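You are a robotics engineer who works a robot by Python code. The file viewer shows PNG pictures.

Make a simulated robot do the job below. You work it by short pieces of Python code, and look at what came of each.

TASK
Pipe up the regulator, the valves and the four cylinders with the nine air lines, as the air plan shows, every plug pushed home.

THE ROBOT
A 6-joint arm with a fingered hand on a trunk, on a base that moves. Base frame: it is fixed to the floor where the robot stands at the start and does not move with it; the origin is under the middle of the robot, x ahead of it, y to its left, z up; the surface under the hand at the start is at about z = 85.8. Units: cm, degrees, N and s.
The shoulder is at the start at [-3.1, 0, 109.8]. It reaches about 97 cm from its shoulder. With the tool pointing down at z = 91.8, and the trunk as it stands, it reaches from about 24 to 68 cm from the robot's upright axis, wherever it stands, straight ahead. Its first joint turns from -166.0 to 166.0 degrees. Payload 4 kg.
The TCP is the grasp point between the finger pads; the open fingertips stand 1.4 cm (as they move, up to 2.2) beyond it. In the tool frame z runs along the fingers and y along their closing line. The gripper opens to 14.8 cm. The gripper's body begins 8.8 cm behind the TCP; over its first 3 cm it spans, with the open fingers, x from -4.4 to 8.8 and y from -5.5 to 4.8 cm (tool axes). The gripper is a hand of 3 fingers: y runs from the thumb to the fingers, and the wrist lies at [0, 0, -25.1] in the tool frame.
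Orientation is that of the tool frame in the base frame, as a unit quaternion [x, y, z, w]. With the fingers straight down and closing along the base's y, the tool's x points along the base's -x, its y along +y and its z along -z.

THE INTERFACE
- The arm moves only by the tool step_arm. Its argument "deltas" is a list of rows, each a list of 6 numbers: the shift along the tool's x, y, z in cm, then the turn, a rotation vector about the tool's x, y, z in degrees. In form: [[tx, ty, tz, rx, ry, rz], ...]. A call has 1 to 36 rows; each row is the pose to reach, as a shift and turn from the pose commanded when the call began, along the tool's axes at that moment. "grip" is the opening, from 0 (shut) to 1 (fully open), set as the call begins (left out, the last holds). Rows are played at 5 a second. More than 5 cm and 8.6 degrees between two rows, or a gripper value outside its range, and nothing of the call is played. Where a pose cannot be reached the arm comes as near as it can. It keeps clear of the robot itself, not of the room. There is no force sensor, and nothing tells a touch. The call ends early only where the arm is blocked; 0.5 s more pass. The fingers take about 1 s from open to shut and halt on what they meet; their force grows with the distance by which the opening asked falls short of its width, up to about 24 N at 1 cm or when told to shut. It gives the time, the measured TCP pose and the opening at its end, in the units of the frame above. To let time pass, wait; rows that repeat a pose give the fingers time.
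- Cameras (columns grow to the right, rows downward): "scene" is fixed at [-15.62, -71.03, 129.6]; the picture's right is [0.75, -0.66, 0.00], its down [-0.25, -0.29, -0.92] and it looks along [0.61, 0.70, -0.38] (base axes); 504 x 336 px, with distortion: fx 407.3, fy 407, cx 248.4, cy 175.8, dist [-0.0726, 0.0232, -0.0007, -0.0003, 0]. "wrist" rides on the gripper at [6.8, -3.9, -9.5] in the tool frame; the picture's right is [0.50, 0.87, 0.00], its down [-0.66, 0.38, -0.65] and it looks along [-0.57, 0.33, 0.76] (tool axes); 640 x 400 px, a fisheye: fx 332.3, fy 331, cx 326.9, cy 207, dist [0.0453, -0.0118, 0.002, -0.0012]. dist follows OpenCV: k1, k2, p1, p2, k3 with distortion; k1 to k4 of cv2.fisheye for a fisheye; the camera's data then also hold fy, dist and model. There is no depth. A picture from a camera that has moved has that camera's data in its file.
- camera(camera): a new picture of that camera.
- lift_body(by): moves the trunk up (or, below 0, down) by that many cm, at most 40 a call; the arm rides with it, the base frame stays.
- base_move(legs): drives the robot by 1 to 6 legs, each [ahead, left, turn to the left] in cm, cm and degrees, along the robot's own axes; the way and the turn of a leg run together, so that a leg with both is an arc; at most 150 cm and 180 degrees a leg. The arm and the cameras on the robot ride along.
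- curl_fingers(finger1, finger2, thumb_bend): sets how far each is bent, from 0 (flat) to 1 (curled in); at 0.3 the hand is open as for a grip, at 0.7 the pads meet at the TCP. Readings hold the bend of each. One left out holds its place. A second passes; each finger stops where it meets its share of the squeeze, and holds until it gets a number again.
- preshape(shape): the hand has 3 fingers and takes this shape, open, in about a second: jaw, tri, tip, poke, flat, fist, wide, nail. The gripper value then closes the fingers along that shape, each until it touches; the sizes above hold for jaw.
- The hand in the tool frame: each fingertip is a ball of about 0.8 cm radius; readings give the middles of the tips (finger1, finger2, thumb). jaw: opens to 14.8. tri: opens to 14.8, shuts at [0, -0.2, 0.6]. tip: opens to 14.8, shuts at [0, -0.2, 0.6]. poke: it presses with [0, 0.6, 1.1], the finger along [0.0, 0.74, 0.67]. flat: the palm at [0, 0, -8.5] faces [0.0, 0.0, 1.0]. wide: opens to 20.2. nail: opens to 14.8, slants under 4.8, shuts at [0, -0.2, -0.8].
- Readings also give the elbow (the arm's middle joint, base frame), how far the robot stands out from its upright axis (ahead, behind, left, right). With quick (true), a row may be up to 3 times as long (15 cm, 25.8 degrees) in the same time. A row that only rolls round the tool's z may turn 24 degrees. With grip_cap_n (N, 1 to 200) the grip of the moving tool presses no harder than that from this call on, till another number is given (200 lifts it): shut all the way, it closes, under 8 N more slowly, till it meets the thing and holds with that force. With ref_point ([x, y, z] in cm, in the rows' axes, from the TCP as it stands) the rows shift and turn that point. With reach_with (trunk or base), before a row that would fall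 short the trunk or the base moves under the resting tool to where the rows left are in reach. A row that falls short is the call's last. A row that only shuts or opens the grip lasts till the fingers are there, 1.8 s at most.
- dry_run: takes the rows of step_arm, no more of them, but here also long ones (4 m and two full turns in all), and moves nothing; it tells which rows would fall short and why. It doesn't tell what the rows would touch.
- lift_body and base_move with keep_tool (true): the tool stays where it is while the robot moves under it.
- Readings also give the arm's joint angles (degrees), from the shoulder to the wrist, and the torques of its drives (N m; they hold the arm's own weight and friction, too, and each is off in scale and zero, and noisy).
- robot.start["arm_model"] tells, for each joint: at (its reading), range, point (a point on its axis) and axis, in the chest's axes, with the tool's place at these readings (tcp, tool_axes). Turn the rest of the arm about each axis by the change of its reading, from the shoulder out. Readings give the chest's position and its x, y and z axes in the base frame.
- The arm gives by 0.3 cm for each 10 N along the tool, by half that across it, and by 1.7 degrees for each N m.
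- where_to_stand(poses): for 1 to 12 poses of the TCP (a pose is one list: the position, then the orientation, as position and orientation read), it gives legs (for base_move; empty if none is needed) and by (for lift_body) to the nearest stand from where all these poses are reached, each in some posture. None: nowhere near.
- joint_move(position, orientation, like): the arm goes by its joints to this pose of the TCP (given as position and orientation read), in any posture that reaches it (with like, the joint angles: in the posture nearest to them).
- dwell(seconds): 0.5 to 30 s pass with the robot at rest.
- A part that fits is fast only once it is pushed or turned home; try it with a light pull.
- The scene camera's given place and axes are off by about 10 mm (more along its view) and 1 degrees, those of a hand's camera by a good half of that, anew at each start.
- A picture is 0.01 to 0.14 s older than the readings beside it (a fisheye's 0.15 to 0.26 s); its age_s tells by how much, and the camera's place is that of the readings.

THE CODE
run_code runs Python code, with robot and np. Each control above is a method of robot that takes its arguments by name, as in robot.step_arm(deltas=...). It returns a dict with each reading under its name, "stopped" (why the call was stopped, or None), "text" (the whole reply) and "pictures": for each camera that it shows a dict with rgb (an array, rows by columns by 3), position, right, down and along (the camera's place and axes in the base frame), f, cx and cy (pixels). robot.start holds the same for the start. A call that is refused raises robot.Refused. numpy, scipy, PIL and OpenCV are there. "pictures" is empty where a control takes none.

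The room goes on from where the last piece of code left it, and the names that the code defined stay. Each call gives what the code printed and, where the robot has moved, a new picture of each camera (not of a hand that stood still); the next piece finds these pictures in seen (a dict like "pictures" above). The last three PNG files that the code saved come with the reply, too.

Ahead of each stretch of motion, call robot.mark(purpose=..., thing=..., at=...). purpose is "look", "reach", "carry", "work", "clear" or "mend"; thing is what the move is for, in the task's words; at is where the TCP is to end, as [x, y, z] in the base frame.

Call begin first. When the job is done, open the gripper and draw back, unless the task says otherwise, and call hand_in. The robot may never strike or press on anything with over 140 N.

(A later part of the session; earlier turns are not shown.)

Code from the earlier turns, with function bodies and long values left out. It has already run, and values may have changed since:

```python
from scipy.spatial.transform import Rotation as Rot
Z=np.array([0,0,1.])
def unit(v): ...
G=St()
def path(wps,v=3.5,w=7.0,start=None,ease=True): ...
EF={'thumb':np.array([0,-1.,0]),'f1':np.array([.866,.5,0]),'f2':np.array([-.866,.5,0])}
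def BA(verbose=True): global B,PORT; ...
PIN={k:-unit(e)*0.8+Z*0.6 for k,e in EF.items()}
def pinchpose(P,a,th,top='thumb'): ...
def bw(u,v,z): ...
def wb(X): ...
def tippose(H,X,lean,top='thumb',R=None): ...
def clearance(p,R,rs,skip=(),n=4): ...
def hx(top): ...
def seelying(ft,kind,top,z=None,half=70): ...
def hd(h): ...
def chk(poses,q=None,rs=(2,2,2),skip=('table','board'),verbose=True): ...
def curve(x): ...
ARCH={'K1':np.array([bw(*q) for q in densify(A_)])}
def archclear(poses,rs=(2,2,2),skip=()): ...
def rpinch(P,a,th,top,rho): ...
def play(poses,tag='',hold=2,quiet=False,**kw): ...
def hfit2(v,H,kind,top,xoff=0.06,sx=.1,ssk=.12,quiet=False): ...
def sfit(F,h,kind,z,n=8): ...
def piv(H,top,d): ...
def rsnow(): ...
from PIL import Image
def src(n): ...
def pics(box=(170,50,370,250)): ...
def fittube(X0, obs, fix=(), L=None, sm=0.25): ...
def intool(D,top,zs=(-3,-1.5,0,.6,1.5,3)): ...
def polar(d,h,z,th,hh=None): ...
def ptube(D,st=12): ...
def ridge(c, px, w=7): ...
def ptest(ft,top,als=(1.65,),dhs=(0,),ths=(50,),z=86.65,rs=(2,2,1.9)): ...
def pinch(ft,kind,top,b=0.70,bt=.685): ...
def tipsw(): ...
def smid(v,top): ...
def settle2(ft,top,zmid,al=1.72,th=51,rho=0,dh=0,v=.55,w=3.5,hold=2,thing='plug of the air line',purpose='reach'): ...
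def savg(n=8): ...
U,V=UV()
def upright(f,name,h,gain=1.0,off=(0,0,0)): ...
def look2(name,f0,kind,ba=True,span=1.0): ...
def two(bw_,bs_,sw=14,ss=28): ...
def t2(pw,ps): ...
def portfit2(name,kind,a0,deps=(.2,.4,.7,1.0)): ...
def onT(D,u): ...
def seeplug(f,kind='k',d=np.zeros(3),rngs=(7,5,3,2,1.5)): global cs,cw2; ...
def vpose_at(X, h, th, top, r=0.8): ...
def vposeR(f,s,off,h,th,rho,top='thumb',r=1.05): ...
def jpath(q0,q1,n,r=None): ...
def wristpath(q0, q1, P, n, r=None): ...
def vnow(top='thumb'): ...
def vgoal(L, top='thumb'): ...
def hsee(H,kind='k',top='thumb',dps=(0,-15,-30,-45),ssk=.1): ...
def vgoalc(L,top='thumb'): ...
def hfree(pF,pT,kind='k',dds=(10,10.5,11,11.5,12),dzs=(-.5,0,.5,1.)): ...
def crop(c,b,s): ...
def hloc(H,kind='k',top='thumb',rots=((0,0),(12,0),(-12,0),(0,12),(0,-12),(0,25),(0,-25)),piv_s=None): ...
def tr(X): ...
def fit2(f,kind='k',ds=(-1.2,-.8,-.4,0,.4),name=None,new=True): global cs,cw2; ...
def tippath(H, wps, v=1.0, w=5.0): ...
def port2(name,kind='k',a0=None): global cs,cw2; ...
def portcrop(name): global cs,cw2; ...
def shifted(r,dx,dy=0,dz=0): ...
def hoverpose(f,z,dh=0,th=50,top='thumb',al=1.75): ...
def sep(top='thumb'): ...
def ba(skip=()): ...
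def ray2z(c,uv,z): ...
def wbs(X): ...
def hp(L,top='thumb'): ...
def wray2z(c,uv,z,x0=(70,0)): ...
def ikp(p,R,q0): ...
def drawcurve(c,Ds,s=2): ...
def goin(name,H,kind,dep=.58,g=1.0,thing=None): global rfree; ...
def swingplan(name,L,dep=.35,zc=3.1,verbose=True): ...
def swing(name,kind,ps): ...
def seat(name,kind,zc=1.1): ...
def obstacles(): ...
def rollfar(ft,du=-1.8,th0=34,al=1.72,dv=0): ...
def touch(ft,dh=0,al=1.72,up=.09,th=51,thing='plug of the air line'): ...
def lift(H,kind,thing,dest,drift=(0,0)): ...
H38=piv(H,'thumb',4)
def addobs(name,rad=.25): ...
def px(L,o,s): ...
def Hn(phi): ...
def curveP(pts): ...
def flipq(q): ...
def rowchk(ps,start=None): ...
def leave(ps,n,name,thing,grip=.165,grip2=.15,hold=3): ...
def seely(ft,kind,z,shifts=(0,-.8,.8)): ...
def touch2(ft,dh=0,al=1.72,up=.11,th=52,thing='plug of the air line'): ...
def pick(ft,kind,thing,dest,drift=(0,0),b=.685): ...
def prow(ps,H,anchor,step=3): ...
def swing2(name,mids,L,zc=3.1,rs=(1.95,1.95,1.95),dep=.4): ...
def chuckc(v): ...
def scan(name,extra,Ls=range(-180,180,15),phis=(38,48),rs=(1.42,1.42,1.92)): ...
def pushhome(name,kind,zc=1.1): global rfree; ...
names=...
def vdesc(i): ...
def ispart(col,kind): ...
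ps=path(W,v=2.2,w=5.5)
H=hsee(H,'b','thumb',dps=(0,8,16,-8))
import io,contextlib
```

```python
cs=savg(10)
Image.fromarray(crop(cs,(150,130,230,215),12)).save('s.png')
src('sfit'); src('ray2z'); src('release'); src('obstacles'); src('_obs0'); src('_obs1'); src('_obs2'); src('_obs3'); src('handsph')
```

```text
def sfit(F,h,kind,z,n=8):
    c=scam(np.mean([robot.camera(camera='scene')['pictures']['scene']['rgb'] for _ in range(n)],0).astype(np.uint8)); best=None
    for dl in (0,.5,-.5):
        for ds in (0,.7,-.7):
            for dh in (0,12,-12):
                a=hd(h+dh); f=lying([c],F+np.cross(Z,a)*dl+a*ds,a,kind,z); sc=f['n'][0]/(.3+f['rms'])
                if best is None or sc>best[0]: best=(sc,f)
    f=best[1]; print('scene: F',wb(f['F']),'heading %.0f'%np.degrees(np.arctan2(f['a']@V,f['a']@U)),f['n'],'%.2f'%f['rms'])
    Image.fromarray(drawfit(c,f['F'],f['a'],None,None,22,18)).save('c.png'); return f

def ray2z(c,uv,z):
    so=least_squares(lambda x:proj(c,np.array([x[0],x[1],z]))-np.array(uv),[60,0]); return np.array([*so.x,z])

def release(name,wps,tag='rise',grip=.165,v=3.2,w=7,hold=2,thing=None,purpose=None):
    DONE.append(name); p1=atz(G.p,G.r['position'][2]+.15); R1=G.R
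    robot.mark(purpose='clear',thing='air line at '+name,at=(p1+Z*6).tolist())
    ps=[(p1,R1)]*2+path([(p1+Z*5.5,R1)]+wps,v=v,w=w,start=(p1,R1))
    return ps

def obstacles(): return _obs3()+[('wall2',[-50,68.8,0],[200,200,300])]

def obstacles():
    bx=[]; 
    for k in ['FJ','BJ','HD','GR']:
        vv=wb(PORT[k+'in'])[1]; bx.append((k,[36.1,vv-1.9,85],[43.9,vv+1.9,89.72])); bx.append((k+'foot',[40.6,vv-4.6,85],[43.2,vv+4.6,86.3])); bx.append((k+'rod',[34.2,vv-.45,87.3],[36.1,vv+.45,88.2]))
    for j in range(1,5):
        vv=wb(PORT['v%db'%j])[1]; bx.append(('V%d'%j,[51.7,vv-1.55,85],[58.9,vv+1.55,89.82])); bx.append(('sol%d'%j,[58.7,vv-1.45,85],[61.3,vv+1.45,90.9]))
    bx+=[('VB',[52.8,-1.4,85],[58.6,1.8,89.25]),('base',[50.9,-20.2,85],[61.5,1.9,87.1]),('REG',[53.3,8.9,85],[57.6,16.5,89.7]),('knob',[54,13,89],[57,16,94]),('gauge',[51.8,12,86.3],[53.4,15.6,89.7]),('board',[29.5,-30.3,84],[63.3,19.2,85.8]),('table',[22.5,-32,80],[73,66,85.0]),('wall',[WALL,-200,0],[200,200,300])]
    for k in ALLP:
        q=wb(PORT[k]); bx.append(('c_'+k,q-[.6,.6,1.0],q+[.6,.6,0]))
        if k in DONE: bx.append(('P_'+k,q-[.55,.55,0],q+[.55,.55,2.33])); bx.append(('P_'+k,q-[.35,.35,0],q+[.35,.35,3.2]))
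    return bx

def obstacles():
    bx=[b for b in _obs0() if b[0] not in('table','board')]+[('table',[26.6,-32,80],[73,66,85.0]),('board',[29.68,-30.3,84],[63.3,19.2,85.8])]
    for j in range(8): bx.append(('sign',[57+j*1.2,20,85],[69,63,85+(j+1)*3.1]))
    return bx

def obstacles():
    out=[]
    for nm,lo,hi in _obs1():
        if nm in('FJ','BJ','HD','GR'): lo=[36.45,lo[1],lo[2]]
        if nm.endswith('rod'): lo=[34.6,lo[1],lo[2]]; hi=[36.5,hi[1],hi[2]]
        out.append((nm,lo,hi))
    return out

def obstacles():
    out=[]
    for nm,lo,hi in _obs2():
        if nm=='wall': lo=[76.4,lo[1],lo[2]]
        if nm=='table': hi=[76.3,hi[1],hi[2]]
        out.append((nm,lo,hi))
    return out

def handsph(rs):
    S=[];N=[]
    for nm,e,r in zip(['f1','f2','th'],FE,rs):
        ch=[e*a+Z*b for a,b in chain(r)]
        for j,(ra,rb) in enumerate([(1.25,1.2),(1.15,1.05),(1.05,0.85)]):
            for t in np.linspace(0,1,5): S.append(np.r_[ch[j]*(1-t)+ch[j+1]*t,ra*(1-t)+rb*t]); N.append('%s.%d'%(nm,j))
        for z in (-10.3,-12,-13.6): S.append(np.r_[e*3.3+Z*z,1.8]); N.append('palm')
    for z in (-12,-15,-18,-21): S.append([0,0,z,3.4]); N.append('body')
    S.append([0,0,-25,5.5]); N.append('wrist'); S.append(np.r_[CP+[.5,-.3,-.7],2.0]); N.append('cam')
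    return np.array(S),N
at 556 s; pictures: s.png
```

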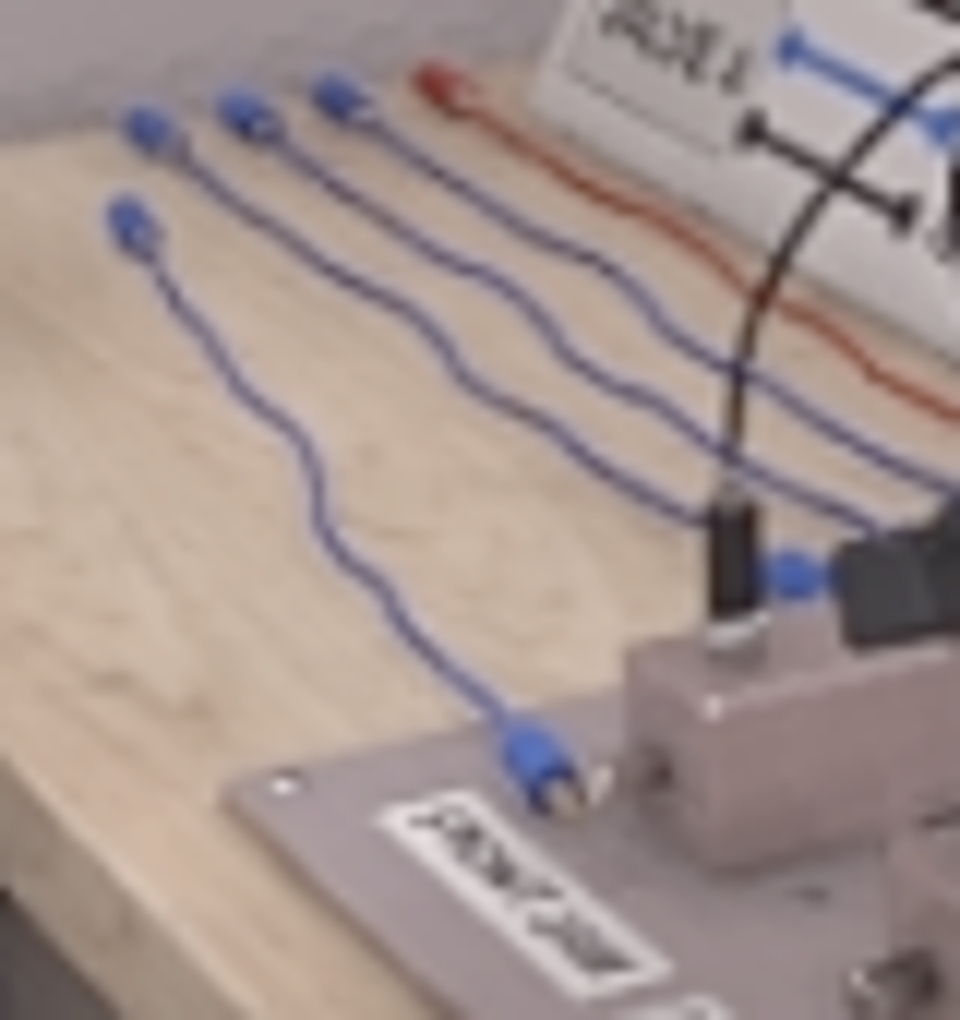

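```python
print(wb(ray2z(cs,px([(540,765)],(150,130),12)[0],86.43)), wb(ray2z(cs,px([(133,228)],(150,130),12)[0],85.63)))
fn=sfit(ray2z(cs,px([(557,792)],(150,130),12)[0],86.43),-100,'b',86.43)
for i in list(range(20,60))+list(range(184,205)): 
    t=G.views[i]['tips']; print(vdesc(i),'sep %.2f'%np.linalg.norm(t[0]-t[1]),np.round(np.hypot(*t[:,:2].T),2))
```

```text
[35.53 15.38 86.43] [42.3  57.72 85.63]
scene: F [35.41 14.64 86.43] heading -98 [33] 0.33
20 d       pin [41.5 -5.  88.4] head -82 th 7 sep 4.00 [2.34 2.26 1.74]
21 d       pin [41.8 -5.  87.7] head -82 th 7 sep 4.00 [2.34 2.26 1.66]
22 pinch   pin [41.8 -5.  87.7] head -82 th 7 sep 1.28 [0.76 0.58 2.32]
23 up      pin [41.7 -5.3 92.7] head -82 th 7 sep 3.59 [2.1  2.09 2.39]
24 look    pin [41.6 -5.3 92.7] head -82 th 7 sep 3.59 [2.1  2.09 1.91]
25 d       pin [41.4 -4.2 88.9] head -86 th 2 sep 3.59 [2.1  2.09 1.91]
26 d       pin [41.5 -4.  88.7] head -86 th 2 sep 3.52 [2.02 1.98 1.91]
27 pinch   pin [41.6 -4.  88.7] head -87 th 1 sep 2.58 [1.4  1.58 1.91]
28 preins  pin [38.  -0.3 95.1] head -90 th -41 sep 2.54 [1.54 1.48 1.91]
29 servo   pin [38.5 -0.1 93.9] head -91 th -48 sep 2.54 [1.54 1.48 1.91]
30 servo   pin [38.4 -0.2 93.3] head -91 th -48 sep 2.44 [1.64 1.45 1.91]
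31 settled pin [38.4 -0.2 93.3] head -91 th -48 sep 2.44 [1.64 1.45 1.91]
32 shift   pin [38.2 -0.7 93.9] head -91 th -48 sep 2.48 [1.64 1.31 1.91]
33 in      pin [38.  -0.6 93.2] head -91 th -48 sep 2.48 [1.69 1.37 1.91]
34 servo   pin [38.1 -0.9 93.3] head -93 th -54 sep 2.45 [1.56 1.36 1.91]
35 in      pin [38.2 -0.7 93. ] head -93 th -54 sep 2.29 [1.56 1.28 1.91]
36 in2     pin [38.2 -0.8 92.6] head -93 th -43 sep 2.31 [1.63 1.28 1.91]
37 straighten pin [38.  -1.1 92.4] head -92 th -42 sep 2.16 [1.52 1.21 1.91]
38 released pin [38.  -1.1 92.4] head -92 th -42 sep 4.04 [2.32 2.4  2.34]
39 chuckpre pin [38.   0.4 93.3] head -90 th -0 sep 4.04 [2.32 2.4  2.34]
40 chuck   pin [38.   0.4 93.3] head -90 th -0 sep 1.97 [1.05 1.2  0.86]
41 push    pin [38.   0.5 92.8] head -90 th -0 sep 1.97 [1.05 1.2  0.89]
42 push    pin [38.   0.5 92.6] head -90 th -0 sep 2.02 [1.04 1.2  0.89]
43 push    pin [38.   0.4 92.1] head -90 th -0 sep 2.08 [1.06 1.19 0.98]
44 push    pin [38.   0.4 92. ] head -90 th -0 sep 2.08 [1.06 1.19 1.  ]
45 pull    pin [38.   0.4 92.3] head -90 th -0 sep 2.08 [1.06 1.19 1.06]
46 open    pin [38.   0.4 92.3] head -90 th -0 sep 3.48 [1.95 2.05 2.02]
47 up      pin [ 35.2   3.4 102.4] head -105 th -0 sep 3.48 [1.95 2.05 2.02]
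48 pre     pin [32.3 33.2 89.1] head -119 th -41 sep 3.31 [1.95 1.93 2.02]
49 d       pin [32.  34.  86.9] head -119 th -41 sep 3.31 [1.95 1.93 1.87]
50 pinch   pin [32.  34.  86.8] head -119 th -41 sep 2.91 [1.95 1.43 1.27]
51 carry   pin [50.3 -2.1 99.2] head 25 th 5 sep 2.81 [1.95 1.21 1.36]
52 hover v1k pin [55.6 -5.2 94.8] head 13 th 19 sep 2.81 [1.95 1.21 1.36]
53 servo   pin [55.8 -5.1 93.3] head 13 th 19 sep 2.81 [1.95 1.21 1.36]
54 in      pin [55.7 -5.1 93.1] head 13 th 20 sep 2.84 [1.95 1.24 1.36]
55 in      pin [55.8 -5.1 93. ] head 13 th 20 sep 2.84 [1.95 1.24 1.36]
56 in      pin [55.8 -5.2 92.8] head 13 th 20 sep 2.93 [1.95 1.29 1.36]
57 upright pin [56.2 -4.3 93.1] head 12 th -0 sep 3.51 [2.05 2.02 2.  ]
58 push    pin [56.3 -4.3 92.2] head 12 th 0 sep 1.91 [1.   1.27 0.97]
59 press   pin [56.3 -4.3 92.1] head 12 th 0 sep 1.94 [1.   1.29 1.  ]
184 mouth   pin [ 56.5 -12.   96.5] head -73 th -29 sep 1.86 [1.07 1.   0.83]
185 enter   pin [ 56.7 -12.1  95.6] head -73 th -29 sep 1.83 [1.07 0.99 0.9 ]
186 push    pin [ 56.7 -12.1  95.4] head -73 th -29 sep 1.60 [1.   0.8  0.85]
187 chuck   pin [ 56.6 -11.7  93. ] head -70 th -0 sep 3.60 [2.03 2.12 2.12]
188 push    pin [ 56.7 -11.8  92.2] head -70 th -0 sep 1.89 [1.23 1.13 0.99]
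189 pull    pin [ 56.8 -11.8  92.4] head -70 th -0 sep 2.00 [1.23 1.08 0.99]
190 rise    pin [ 59.  -16.4  99.4] head -55 th -0 sep 3.57 [2.09 2.08 2.14]
191 hover   pin [ 71.4 -27.1  87.5] head -79 th 50 sep 3.49 [2.09 1.92 1.96]
192 settle  pin [ 71.3 -27.1  85.9] head -80 th 50 sep 3.45 [1.99 1.92 1.96]
193 settle  pin [ 71.4 -27.1  85.8] head -80 th 50 sep 3.48 [1.98 1.86 1.96]
194 pinch   pin [ 71.5 -27.   85.8] head -80 th 50 sep 2.65 [1.51 1.41 1.96]
195 hover   pin [ 57.  -17.   95.5] head -101 th -42 sep 3.45 [2.21 1.91 1.96]
196 hover   pin [ 71.5 -27.   87.4] head -80 th 50 sep 3.13 [1.81 1.84 1.84]
197 settle  pin [ 71.6 -27.3  85.9] head -80 th 50 sep 3.21 [1.79 1.8  1.84]
198 pinch   pin [ 71.6 -27.3  85.8] head -80 th 50 sep 2.58 [1.5  1.4  1.84]
199 lift    pin [ 70.9 -27.2  88.3] head -80 th 50 sep 2.48 [1.41 1.46 1.84]
200 hover   pin [ 57.1 -17.2  95.5] head -97 th -40 sep 2.54 [1.38 1.47 1.84]
201 servo   pin [ 56.9 -17.2  94.4] head -95 th -45 sep 2.54 [1.38 1.47 1.84]
202 enter   pin [ 56.8 -17.1  93.5] head -95 th -45 sep 2.37 [1.42 1.45 1.84]
203 press   pin [ 57.  -17.1  93.4] head -95 th -45 sep 2.37 [1.42 1.45 1.84]
204 swing   pin [ 57.1 -15.8  93.2] head -95 th -0 sep 3.65 [2.16 2.08 2.03]
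at 556 s; pictures: c.png
```

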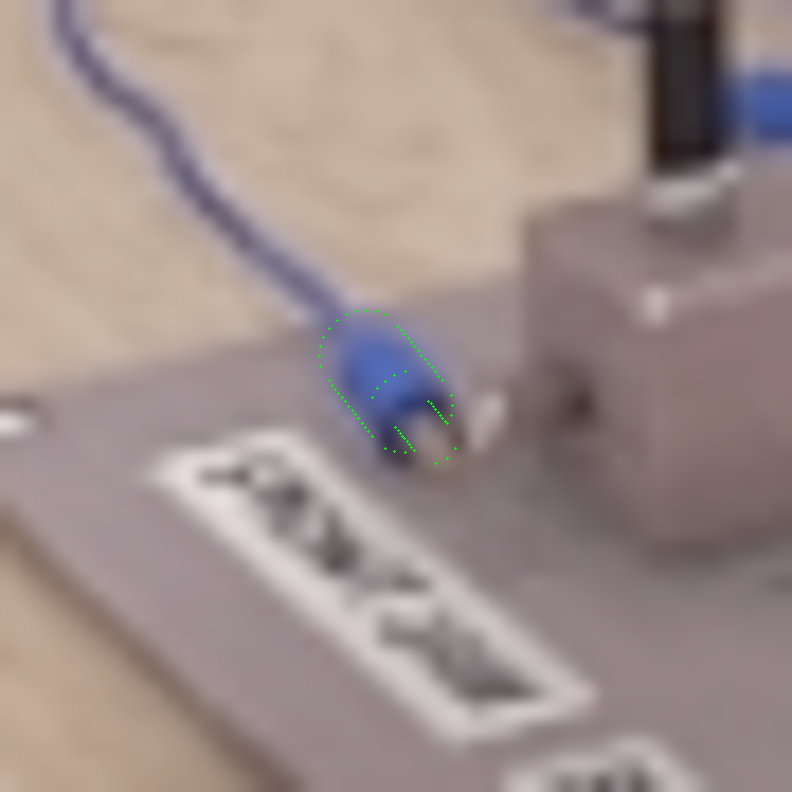

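```python
for i in range(60,82): 
    t=G.views[i]['tips']; print(vdesc(i),'sep %.2f'%np.linalg.norm(t[0]-t[1]),np.round(np.hypot(*t[:,:2].T),2))
W=hp([(41.2,-2.6,100.8,252,-35),(35.8,-1.5,103.3,258,-20),(34.0,7,102.5,264,5),(35.0,15.5,96,265,36),(35.6,15.9,91,265,48),(35.6,15.9,89.0,265,50)])
ps=path([(G.p+Z*1.5,G.R)]+W,v=3.2,w=7); chk(ps); print(archclear(ps))
p,R=pinchpose(bw(35.6,15.8,86.6),hd(265),51); print(clearance(p,R,(1.95,1.95,1.95),skip=('board',),n=3))
robot.mark(purpose='mend',thing='dropped plug of the first blue air line',at=ps[-1][0].tolist())
play(ps,tag='hover',hold=3,grip=.15)
f=seely(dict(fn,F=fn['F']-V*.5),'b',86.43); pics((130,50,370,250))
```

```text
60 pull    pin [56.2 -4.3 92.3] head 12 th -0 sep 2.14 [1.12 1.3  0.97]
61 pull    pin [56.2 -4.3 92.4] head 12 th -0 sep 2.00 [1.   1.3  1.03]
62 rise    pin [ 55.8  -2.5 107.9] head 22 th 0 sep 3.52 [1.98 2.11 1.95]
63 hover K4 pin [36.3 22.8 87.6] head -90 th 22 sep 3.43 [1.98 2.   1.95]
64 roll    pin [34.4 22.8 86.1] head -89 th 50 sep 3.43 [1.98 2.   1.95]
65 settle  pin [34.6 22.7 85.9] head -93 th 51 sep 3.51 [1.99 1.93 1.95]
66 pinch   pin [34.7 22.7 85.9] head -93 th 51 sep 2.43 [1.39 1.33 1.95]
67 carry   pin [ 30.1 -15.   95.9] head -90 th 34 sep 2.48 [1.55 1.33 1.95]
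68 carry   pin [ 26.9 -25.   99. ] head -98 th 32 sep 1.83 [1.15 1.14 1.95]
69 pre     pin [ 26.3 -21.   91.6] head -99 th 48 sep 3.47 [1.97 2.   1.95]
70 pre     pin [ 26.6 -20.8  88. ] head -100 th 50 sep 3.47 [1.97 2.   1.95]
71 d       pin [ 27.2 -21.   86.1] head -100 th 50 sep 3.47 [1.97 2.   1.95]
72 d       pin [ 27.2 -21.1  85.8] head -100 th 50 sep 3.47 [1.97 1.97 1.95]
73 pinch   pin [ 27.2 -21.1  85.8] head -100 th 50 sep 2.51 [0.55 2.03 1.95]
74 lift    pin [ 30.3 -19.4  88.4] head -99 th 50 sep 2.34 [0.3  2.09 1.95]
75 high    pin [ 30.4  -0.4 123.3] head -85 th 50 sep 2.36 [0.25 2.09 1.95]
76 high    pin [ 31.2  -3.3 124.6] head -85 th 50 sep 2.24 [0.18 2.09 1.95]
77 lay     pin [ 31.4 -21.4  87.3] head -83 th 50 sep 2.27 [0.13 2.05 1.95]
78 down    pin [ 31.6 -21.2  87. ] head -79 th 51 sep 2.11 [0.95 1.37 1.95]
79 open    pin [ 31.8 -21.3  87. ] head -79 th 51 sep 3.26 [2.14 1.6  1.95]
80 settle  pin [ 31.6 -21.7  86.7] head -70 th 52 sep 3.85 [2.23 2.12 2.09]
81 narrow  pin [ 31.7 -21.9  86.7] head -70 th 52 sep 3.23 [1.8  1.82 1.91]
rows 16 end q [-32.  41.   0.  96. -36.  81. -21.] min margin [129.  77.  99.  25. 102.  34.  30.] min q6 51 max step 14 err 0.01 clear ((1.36, 'th.2', 'FJ'), 15)
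[(-1.1, 'th.0', 'K3', 0), (0.4, 'f1.1', 'K1', 0), (0.5, 'f2.1', 'K4', 0), (2.7, 'f2.1', 'K2', 9)]
[(0.61, 'f1.2', 'table'), (0.77, 'th.2', 'FJ'), (1.55, 'f2.1', 'FJfoot')]
t 559.9 pos [37.62, 9.66, 90.26] err [-0.11 -0.06  0.26] rot err [0.15 0.17 0.  ] gap 2.19 stopped None
  tips [[1.66, 0.88, 0.57], [-1.62, 0.88, 0.55], [-0.04, -1.98, 0.55]] bend [0.64, 0.64, 0.64] 
  q [-31.8, 40.4, 0.0, 96.1, -36.0, 80.7, -21.5] tau [-1.62, -21.65, 0.06, -4.09, -0.27, 0.59, 0.01]
lying [34.97 13.49 86.42] heading -99.2 phi 39.9 skew 4.2 | along -2.56 up 2.63 side 0.16 n [25] rms 0.43
at 560 s; pictures: scene, wrist, a.png, w.png, s.png
```

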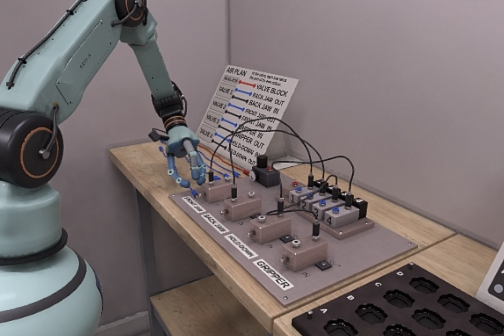

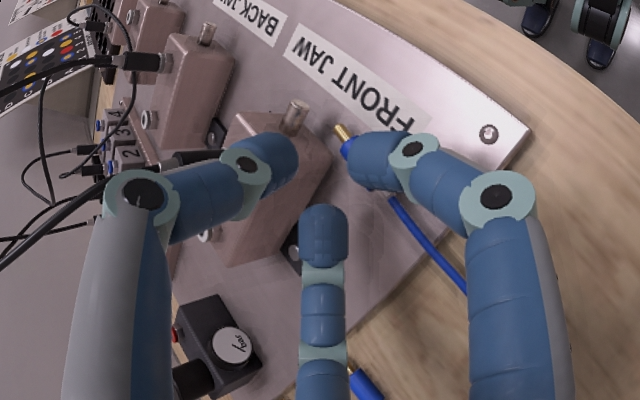

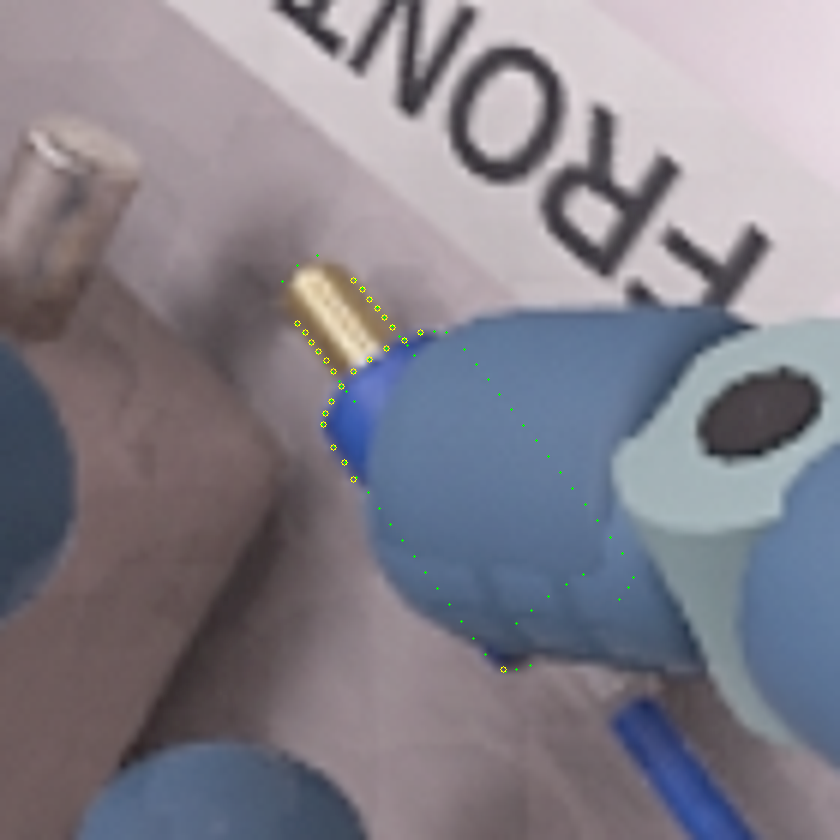

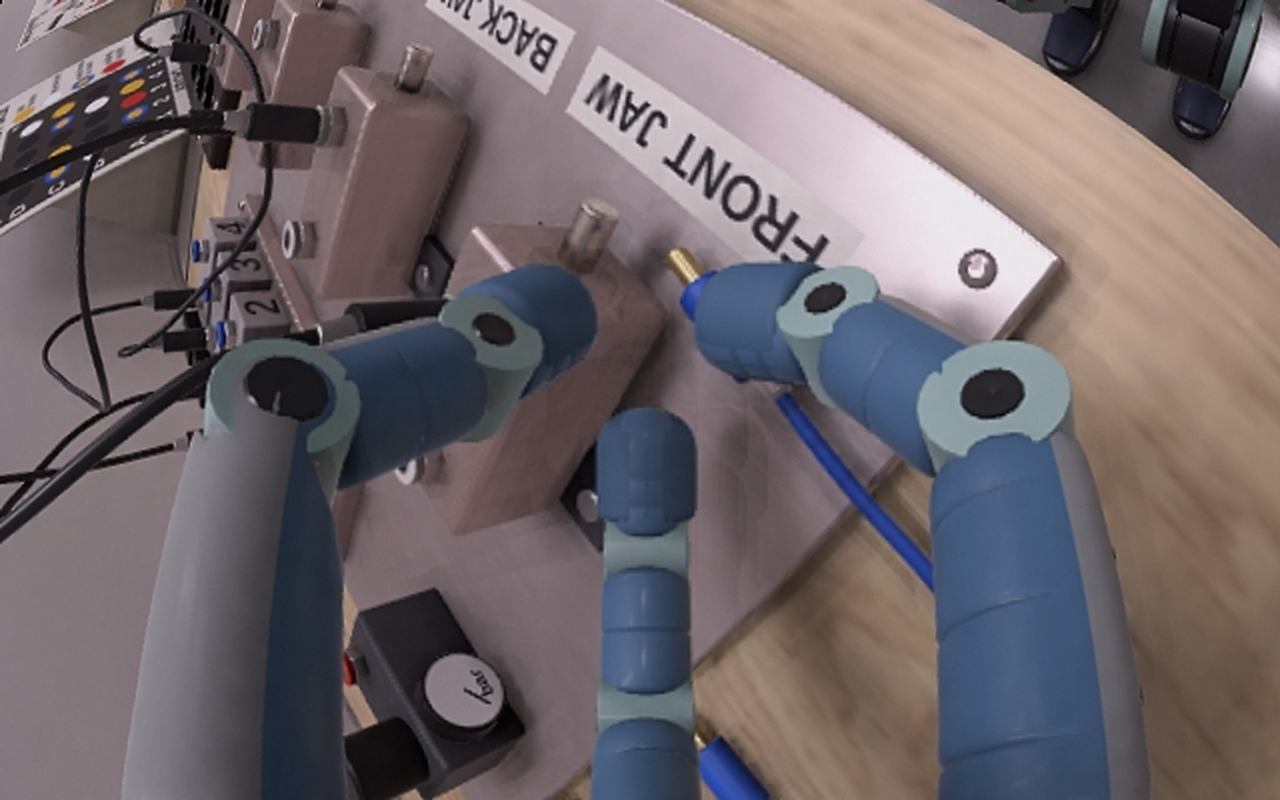

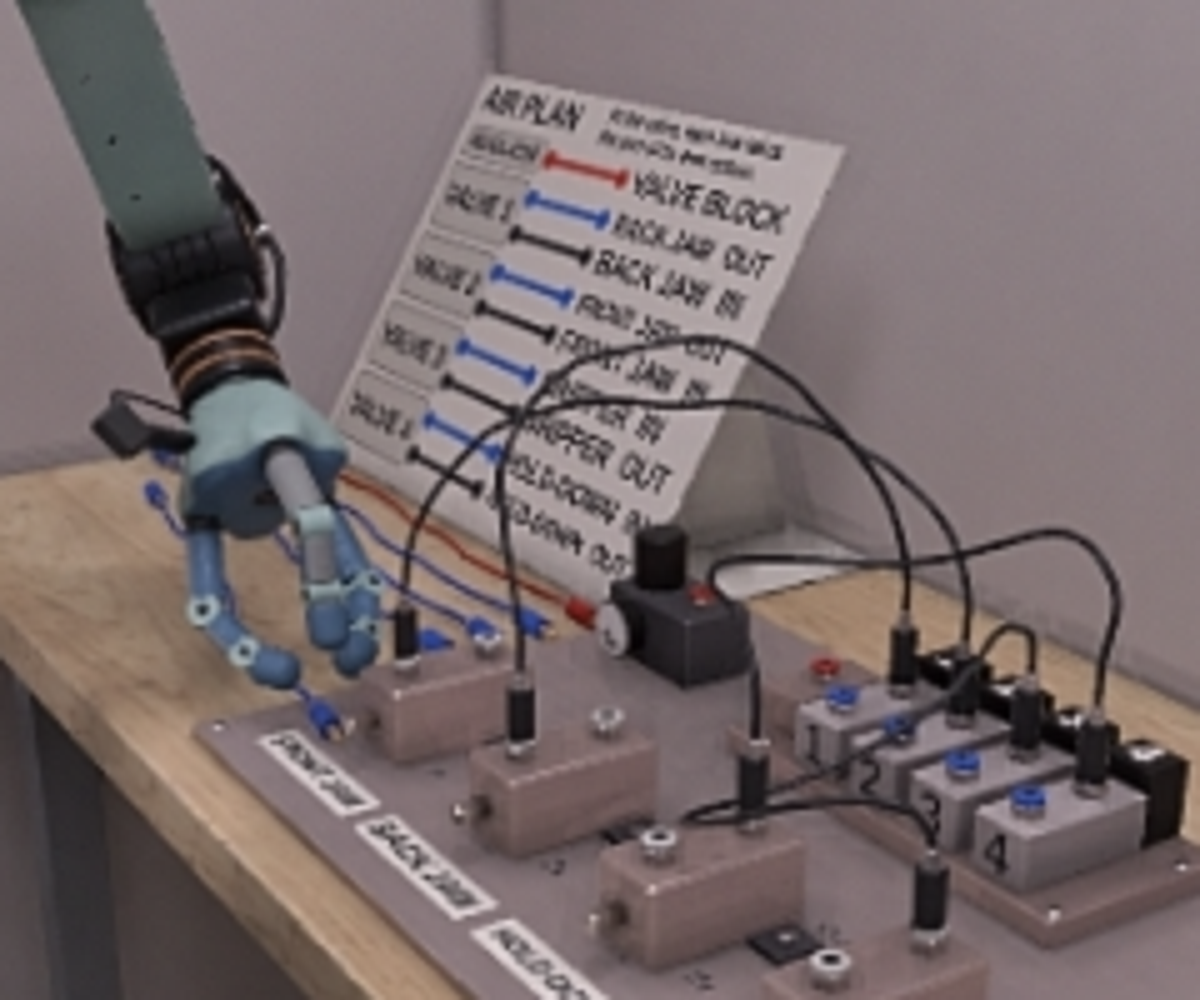

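```python
vw=G.views[-1]
for dh in (3,0,-3):
    a=Rot.from_euler('z',dh,degrees=True).apply(f['a']); _,R=rpinch(f['F'],a,50.5,'thumb',0); p=f['F']-f['a']*1.75+Z*.08-R.apply(smid(vw,'thumb'))
    print(dh,clearance(p,R,(1.95,1.95,1.98),skip=('board','table'),n=2))
r0=touch2(f,dh=0,al=1.78,up=.08,th=50.5,thing='dropped plug of the first blue air line')
f2=seelying(f,'b','thumb',86.43)
```

```text
3 [(0.6, 'th.2', 'FJ'), (1.28, 'th.2', 'FJrod')]
0 [(0.69, 'th.2', 'FJ'), (1.22, 'f2.1', 'FJfoot')]
-3 [(0.78, 'th.2', 'FJ'), (1.1, 'f2.1', 'FJfoot')]
settle [-0.32 -0.72 -2.55]
t 562.0 pos [37.19, 9.04, 87.71] err [-0.1  -0.02  0.26] rot err [-0.    0.09  0.24] gap 2.06 stopped None
  tips [[1.55, 0.91, 0.59], [-1.62, 0.88, 0.55], [-0.04, -1.98, 0.55]] bend [0.64, 0.64, 0.64] 
  q [-30.3, 43.8, 0.0, 94.7, -34.6, 80.2, -18.8] tau [-1.05, -20.47, 0.04, -3.55, -0.1, 0.19, 0.04]
force [0.24 0.96 3.  ]
lying [35.   13.44 86.3 ] heading -99.0 phi 38.6 skew -0.0 | along -1.84 up 0.21 side 0.04 n [48] rms 0.85
at 562 s; pictures: scene, wrist, a.png
```

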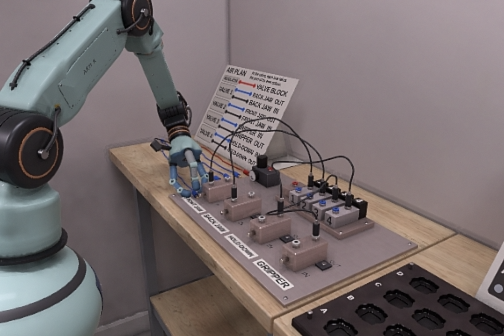

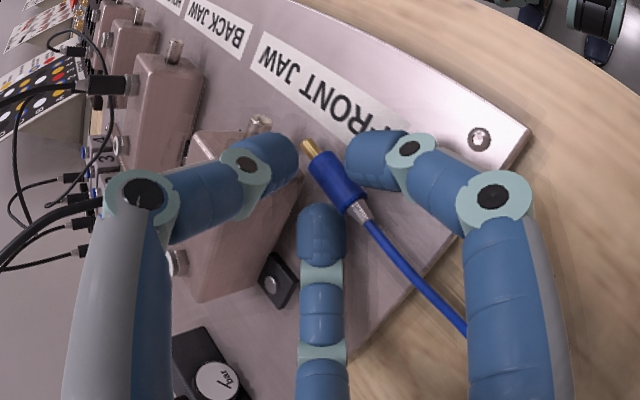

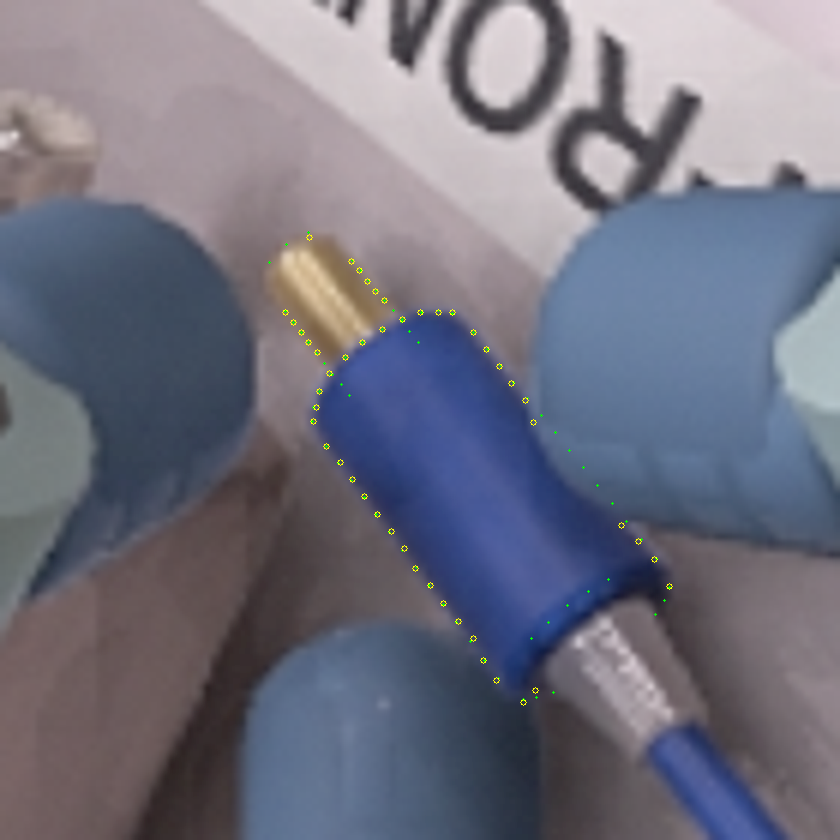

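```python
H=pick(f2,'b','first blue air line','BJout',drift=(-.7,.3))
```

```text
t 562.9 pos [37.19, 9.03, 87.67] err [-0.1  -0.03  0.22] rot err [-0.    0.09  0.24] gap 1.29 stopped None
  tips [[1.34, 0.65, 0.77], [-1.29, 0.65, 0.8], [-0.04, -1.98, 0.55]] bend [0.66, 0.66, 0.64] 
  q [-30.3, 43.8, 0.0, 94.7, -34.6, 80.2, -18.8] tau [-1.56, -19.27, -0.07, -4.09, 0.01, 0.11, 0.08]
r [1.49 1.44 1.98]
in hand F [-0.04 -0.18  2.29] a [-0.04 -0.59  0.81] phi 36.3 skew -2.1 | along -1.70 up 0.22 side 0.00 n [41] rms 0.61
sep 2.63
t 564.1 pos [36.62, 9.41, 90.14] err [-0.03 -0.06  0.09] rot err [-0.    0.09  0.24] gap 1.5 stopped None
  tips [[1.26, 0.84, 0.8], [-1.31, 0.83, 0.92], [-0.04, -1.98, 0.55]] bend [0.65, 0.65, 0.64] 
  q [-31.2, 40.6, 0.0, 96.2, -33.9, 81.9, -19.3] tau [-1.15, -20.72, 0.08, -4.63, -0.27, 0.81, -0.02]
sep 2.57
in hand F [-0.01  0.04  2.35] a [-0.04 -0.58  0.81] phi 35.5 skew -2.1 | along -1.68 up 0.22 side 0.07 n [35] rms 0.34
in hand F [-0.03  0.05  2.4 ] a [-0.03 -0.59  0.81] phi 36.1 skew -1.7 | along -1.71 up 0.27 side 0.04 n [39] rms 0.49
in hand F [-0.03  0.05  2.4 ] a [-0.03 -0.59  0.81] phi 36.1 skew -1.7 | along -1.71 up 0.27 side 0.04 n [39] rms 0.49
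BEST phi 35.5 skew -2.1 | along -1.68 up 0.22 side 0.07 n [35] rms 0.34 world F [34.33 13.62 88.55] [-0.12 -0.99 -0.07] r [1.51 1.55 1.98]
at 564 s; pictures: scene, wrist, a.png
```

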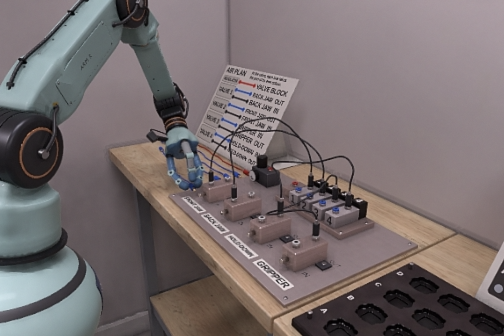

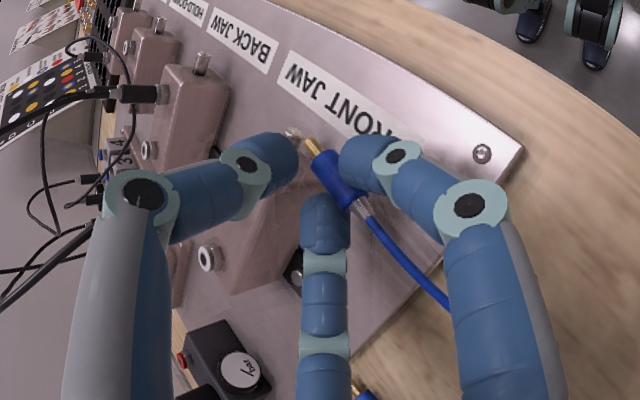

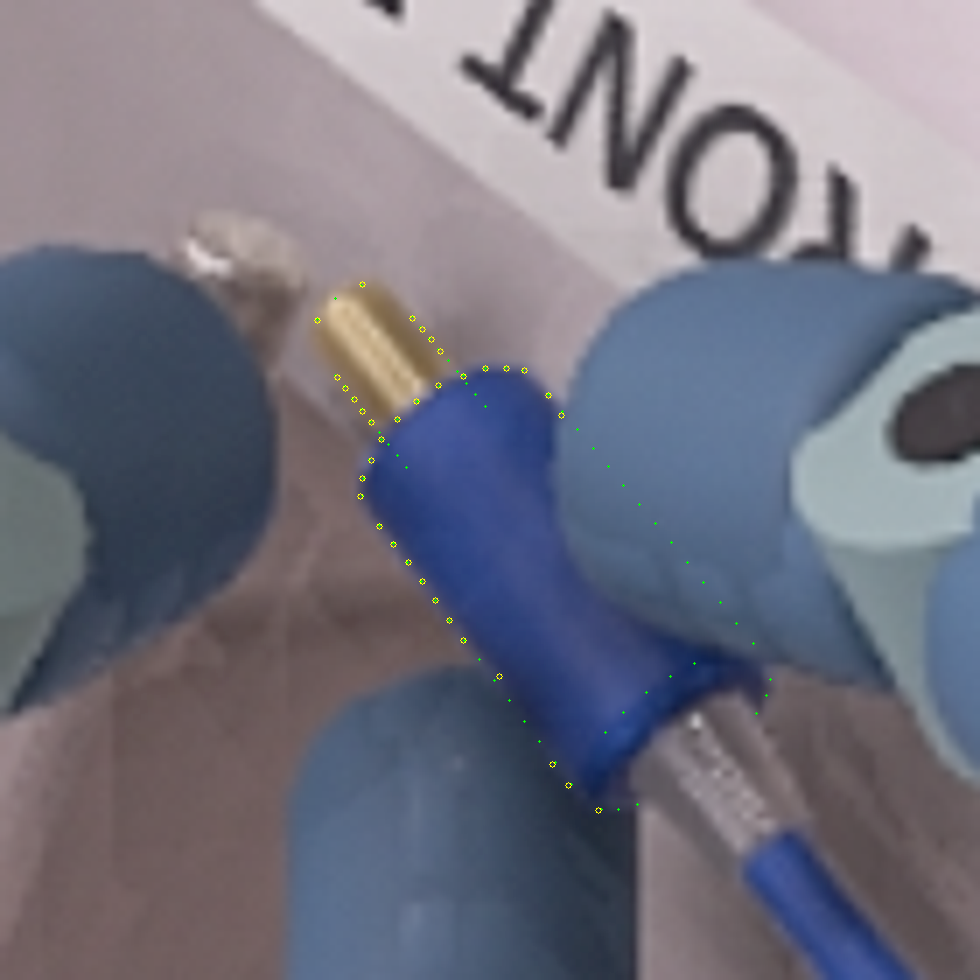

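```python
L=-108
ph=tippose(piv(H,'thumb',9),PORT['BJout']+Z*1.6,hd(L))
W=hp([(33.6,13.5,93.5,262,45),(33.0,7,98,263,35),(33.6,0.5,101.5,262,12),(36.2,-2.5,102.6,258,-15),(41.2,-2.6,100.8,252,-35)])+[(ph[0]+Z*1.5,ph[1]),ph]
ps=path(W,v=1.6,w=5); chk(ps); rowchk(ps)
for j,(p,R) in enumerate(ps):
    Tp=np.array([p+R.apply(H['F']+H['a']*s) for s in (1.2,0,-2.3)])
    dm=min((round(float(np.linalg.norm(Tp[:,None]-ARCH[k][None],axis=2).min()),1),k) for k in ARCH)
    print(j,np.round(wb(Tp[0]),1),dm,archclear([(p,R)],rsnow(),skip=('K3',))[0][:3],clearance(p,R,rsnow(),n=1)[0])
n1=9
robot.mark(purpose='carry',thing='first blue air line',at=ps[-1][0].tolist())
play(ps[:n1],tag='carry',hold=0); print('sep',sep()); H=hsee(H,'b','thumb',dps=(0,8,16))
```

```text
rows 28 end q [  34.   24.    0.  115.   58.   62. -140.] min margin [130.  79.  99.  24. 106.  34.  32.] min q6 51 max step 8 err 0.01 clear ((1.53, 'f2.2', 'FJ'), 0)
max row 1.6 cm 5.0 deg
0 [34.  12.3 89.2] (6.4, 'K2') (3.5, 'th.1', 'K2') (1.54, 'f2.2', 'FJ')
1 [33.7 11.7 90.6] (5.6, 'K2') (3.5, 'th.1', 'K2') (1.76, 'f2.2', 'FJ')
2 [33.4 11.1 91.9] (5.1, 'K2') (3.2, 'f2.2', 'K2') (2.48, 'f2.2', 'P_FJin')
3 [33.2 10.2 93. ] (4.8, 'K2') (2.5, 'f2.2', 'K2') (2.12, 'f2.2', 'P_FJin')
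4 [33.   9.1 93.9] (4.8, 'K2') (1.9, 'f2.2', 'K2') (1.83, 'f2.1', 'P_FJin')
5 [32.8  7.9 94.7] (4.8, 'K2') (1.2, 'f2.1', 'K2') (1.98, 'f2.1', 'P_FJin')
6 [32.7  6.5 95.4] (4.8, 'K2') (0.8, 'f2.1', 'K2') (2.69, 'f2.1', 'P_FJin')
7 [32.7  5.2 96.1] (5.2, 'K2') (0.8, 'f2.1', 'K2') (3.65, 'f2.1', 'P_FJin')
8 [32.7  3.9 96.8] (5.9, 'K2') (1.3, 'f2.0', 'K2') (4.9, 'f2.1', 'P_FJin')
9 [32.8  2.7 97.3] (5.8, 'K1') (2.5, 'f2.0', 'K2') (6.33, 'f2.1', 'P_FJin')
10 [32.9  1.5 97.9] (5.4, 'K1') (2.5, 'f2.1', 'K1') (6.76, 'f2.2', 'P_BJin')
11 [33.1  0.3 98.5] (5.3, 'K1') (1.8, 'f2.1', 'K1') (6.74, 'f2.2', 'P_BJin')
12 [33.2 -0.8 98.9] (5.4, 'K1') (1.9, 'f2.1', 'K1') (6.96, 'f2.2', 'P_BJin')
13 [33.4 -1.6 99.2] (5.5, 'K1') (2.5, 'f2.1', 'K1') (7.18, 'f2.2', 'P_BJin')
14 [33.7 -2.2 99.3] (5.6, 'K1') (3.0, 'f2.1', 'K1') (7.35, 'f2.2', 'P_BJin')
15 [34.1 -2.6 99.4] (5.6, 'K1') (3.6, 'f2.1', 'K1') (7.5, 'f2.2', 'P_BJin')
16 [34.7 -2.9 99.5] (5.5, 'K1') (4.1, 'f2.1', 'K1') (7.66, 'f2.2', 'P_BJin')
17 [35.3 -3.1 99.5] (5.3, 'K1') (4.5, 'f2.2', 'K1') (7.82, 'f2.2', 'P_BJin')
18 [35.9 -3.2 99.6] (5.1, 'K1') (4.7, 'f2.2', 'K1') (7.97, 'f2.2', 'P_BJin')
19 [36.7 -3.1 99.5] (4.7, 'K1') (4.7, 'f2.2', 'K1') (8.01, 'f2.2', 'P_BJin')
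20 [38.1 -3.  99.2] (4.2, 'K1') (4.4, 'f1.2', 'K1') (7.63, 'th.2', 'P_BJin')
21 [39.5 -2.7 98.7] (3.9, 'K1') (3.8, 'f1.2', 'K1') (6.99, 'th.2', 'P_BJin')
22 [40.9 -2.4 98.1] (4.1, 'K1') (3.3, 'f2.2', 'K4') (6.38, 'th.2', 'P_BJin')
23 [41.8 -1.9 97.2] (4.3, 'K1') (2.2, 'f2.2', 'K4') (5.61, 'th.2', 'P_BJin')
24 [42.4 -1.  96. ] (4.4, 'K1') (1.4, 'f2.1', 'K4') (4.53, 'th.2', 'P_BJin')
25 [42.7 -0.1 94.7] (4.5, 'K1') (0.7, 'f2.1', 'K4') (3.64, 'th.2', 'P_BJin')
26 [42.7  0.1 93.2] (4.5, 'K1') (-0.3, 'f2.1', 'K4') (2.74, 'f1.2', 'P_BJin')
27 [42.7  0.1 92.5] (4.5, 'K1') (-0.8, 'f2.1', 'K4') (2.23, 'f1.2', 'P_BJin')
t 566.4 pos [33.7, 0.72, 99.3] err [ 0.13 -0.05  0.14] rot err [-0.02  0.39  0.03] gap 1.5 stopped None
  tips [[1.26, 0.84, 0.8], [-1.31, 0.83, 0.92], [-0.04, -1.98, 0.55]] bend [0.65, 0.65, 0.64] 
  q [-20.0, 13.1, 0.0, 116.7, -31.9, 67.8, -34.0] tau [-0.44, -14.97, -0.01, -4.73, -0.43, 0.56, 0.07]
sep 2.57
in hand F [-0.02 -0.08  2.28] a [-0.04 -0.65  0.76] phi 40.4 skew -2.3 | along -1.67 up 0.22 side 0.08 n [41] rms 0.52
in hand F [-0.02 -0.07  2.28] a [-0.04 -0.65  0.76] phi 40.3 skew -2.4 | along -1.67 up 0.22 side 0.08 n [41] rms 0.52
in hand F [-0.02 -0.08  2.28] a [-0.04 -0.65  0.76] phi 40.3 skew -2.4 | along -1.67 up 0.22 side 0.08 n [41] rms 0.51
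BEST phi 40.3 skew -2.4 | along -1.67 up 0.22 side 0.08 n [41] rms 0.51 world F [32.88  4.96 97.39] [-0.08 -0.96 -0.27] r [1.51 1.55 1.98]
at 567 s; pictures: scene, wrist, a.png
```

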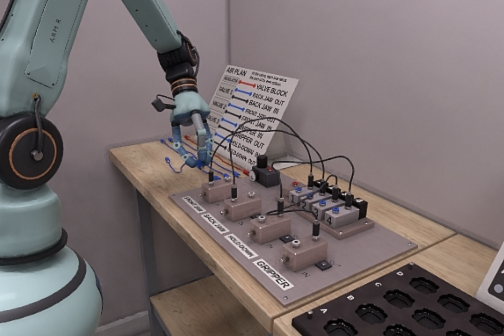

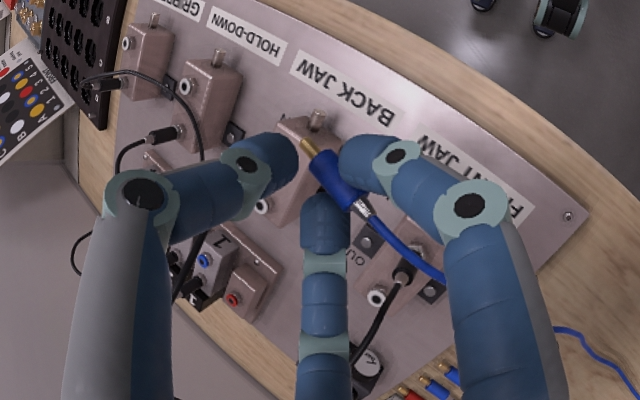

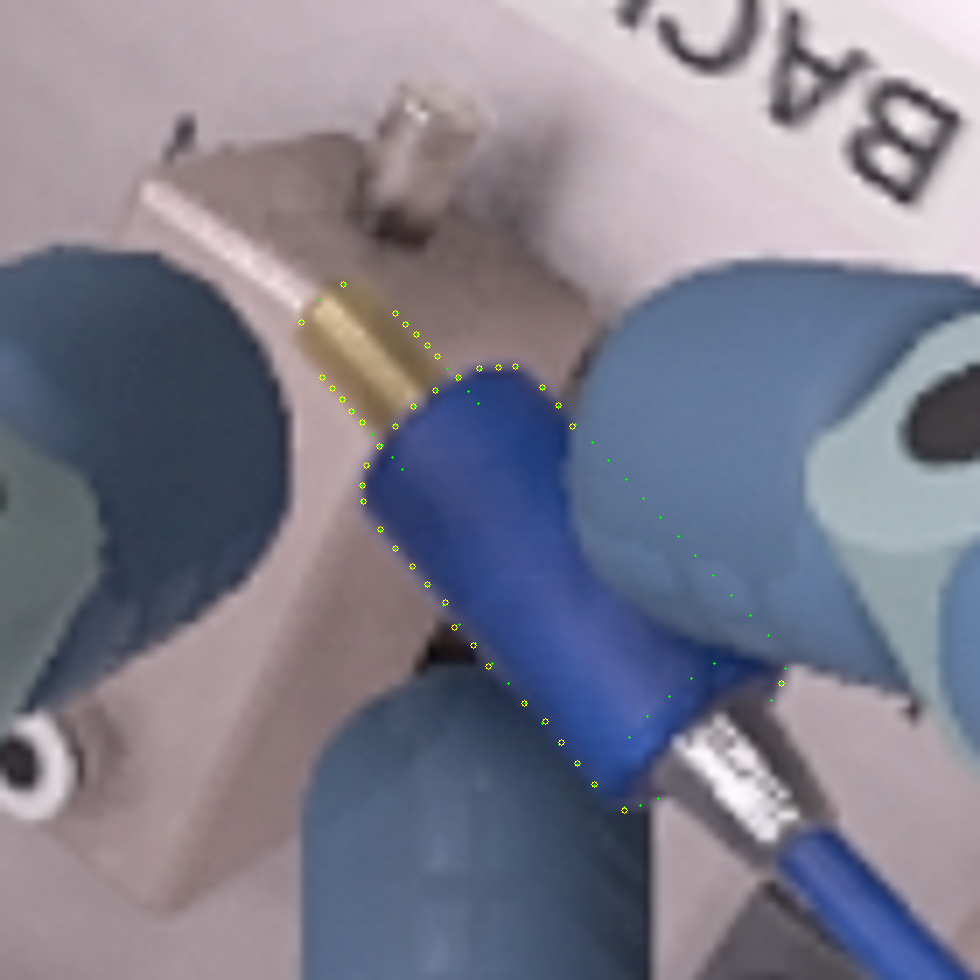

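```python
play(ps[n1:22],tag='carry',hold=0); print('sep',sep()); H=hsee(H,'b','thumb',dps=(0,8,16)); pics((130,50,370,250))
```

```text
t 570.3 pos [37.99, -10.26, 101.97] err [-0.07 -0.14  0.04] rot err [0.02 0.3  0.21] gap 1.36 stopped None
  tips [[1.0, 0.83, 0.82], [-0.98, 0.8, 0.83], [-0.04, -1.98, 0.55]] bend [0.67, 0.67, 0.64] 
  q [31.9, 8.1, 0.0, 117.1, 39.2, 57.7, -121.1] tau [1.3, -13.99, 0.06, -5.95, 0.43, 0.16, 0.02]
sep 1.98
in hand F [-0.   -0.07  2.26] a [-0.04 -0.65  0.76] phi 40.3 skew -2.4 | along -1.67 up 0.25 side 0.06 n [0] rms 0.00
in hand F [-0.   -0.26  2.12] a [-0.04 -0.75  0.66] phi 48.3 skew -2.4 | along -1.66 up 0.25 side 0.06 n [0] rms 0.00
in hand F [ 0.   -0.43  1.96] a [-0.04 -0.83  0.55] phi 56.3 skew -2.3 | along -1.66 up 0.25 side 0.06 n [0] rms 0.00
BEST phi 40.3 skew -2.4 | along -1.67 up 0.25 side 0.06 n [0] rms 0.00 world F [39.48 -2.78 99.94] [-0.02 -0.22 -0.98] r [1.3  1.27 1.98]
at 570 s; pictures: scene, wrist, a.png, w.png, s.png
```

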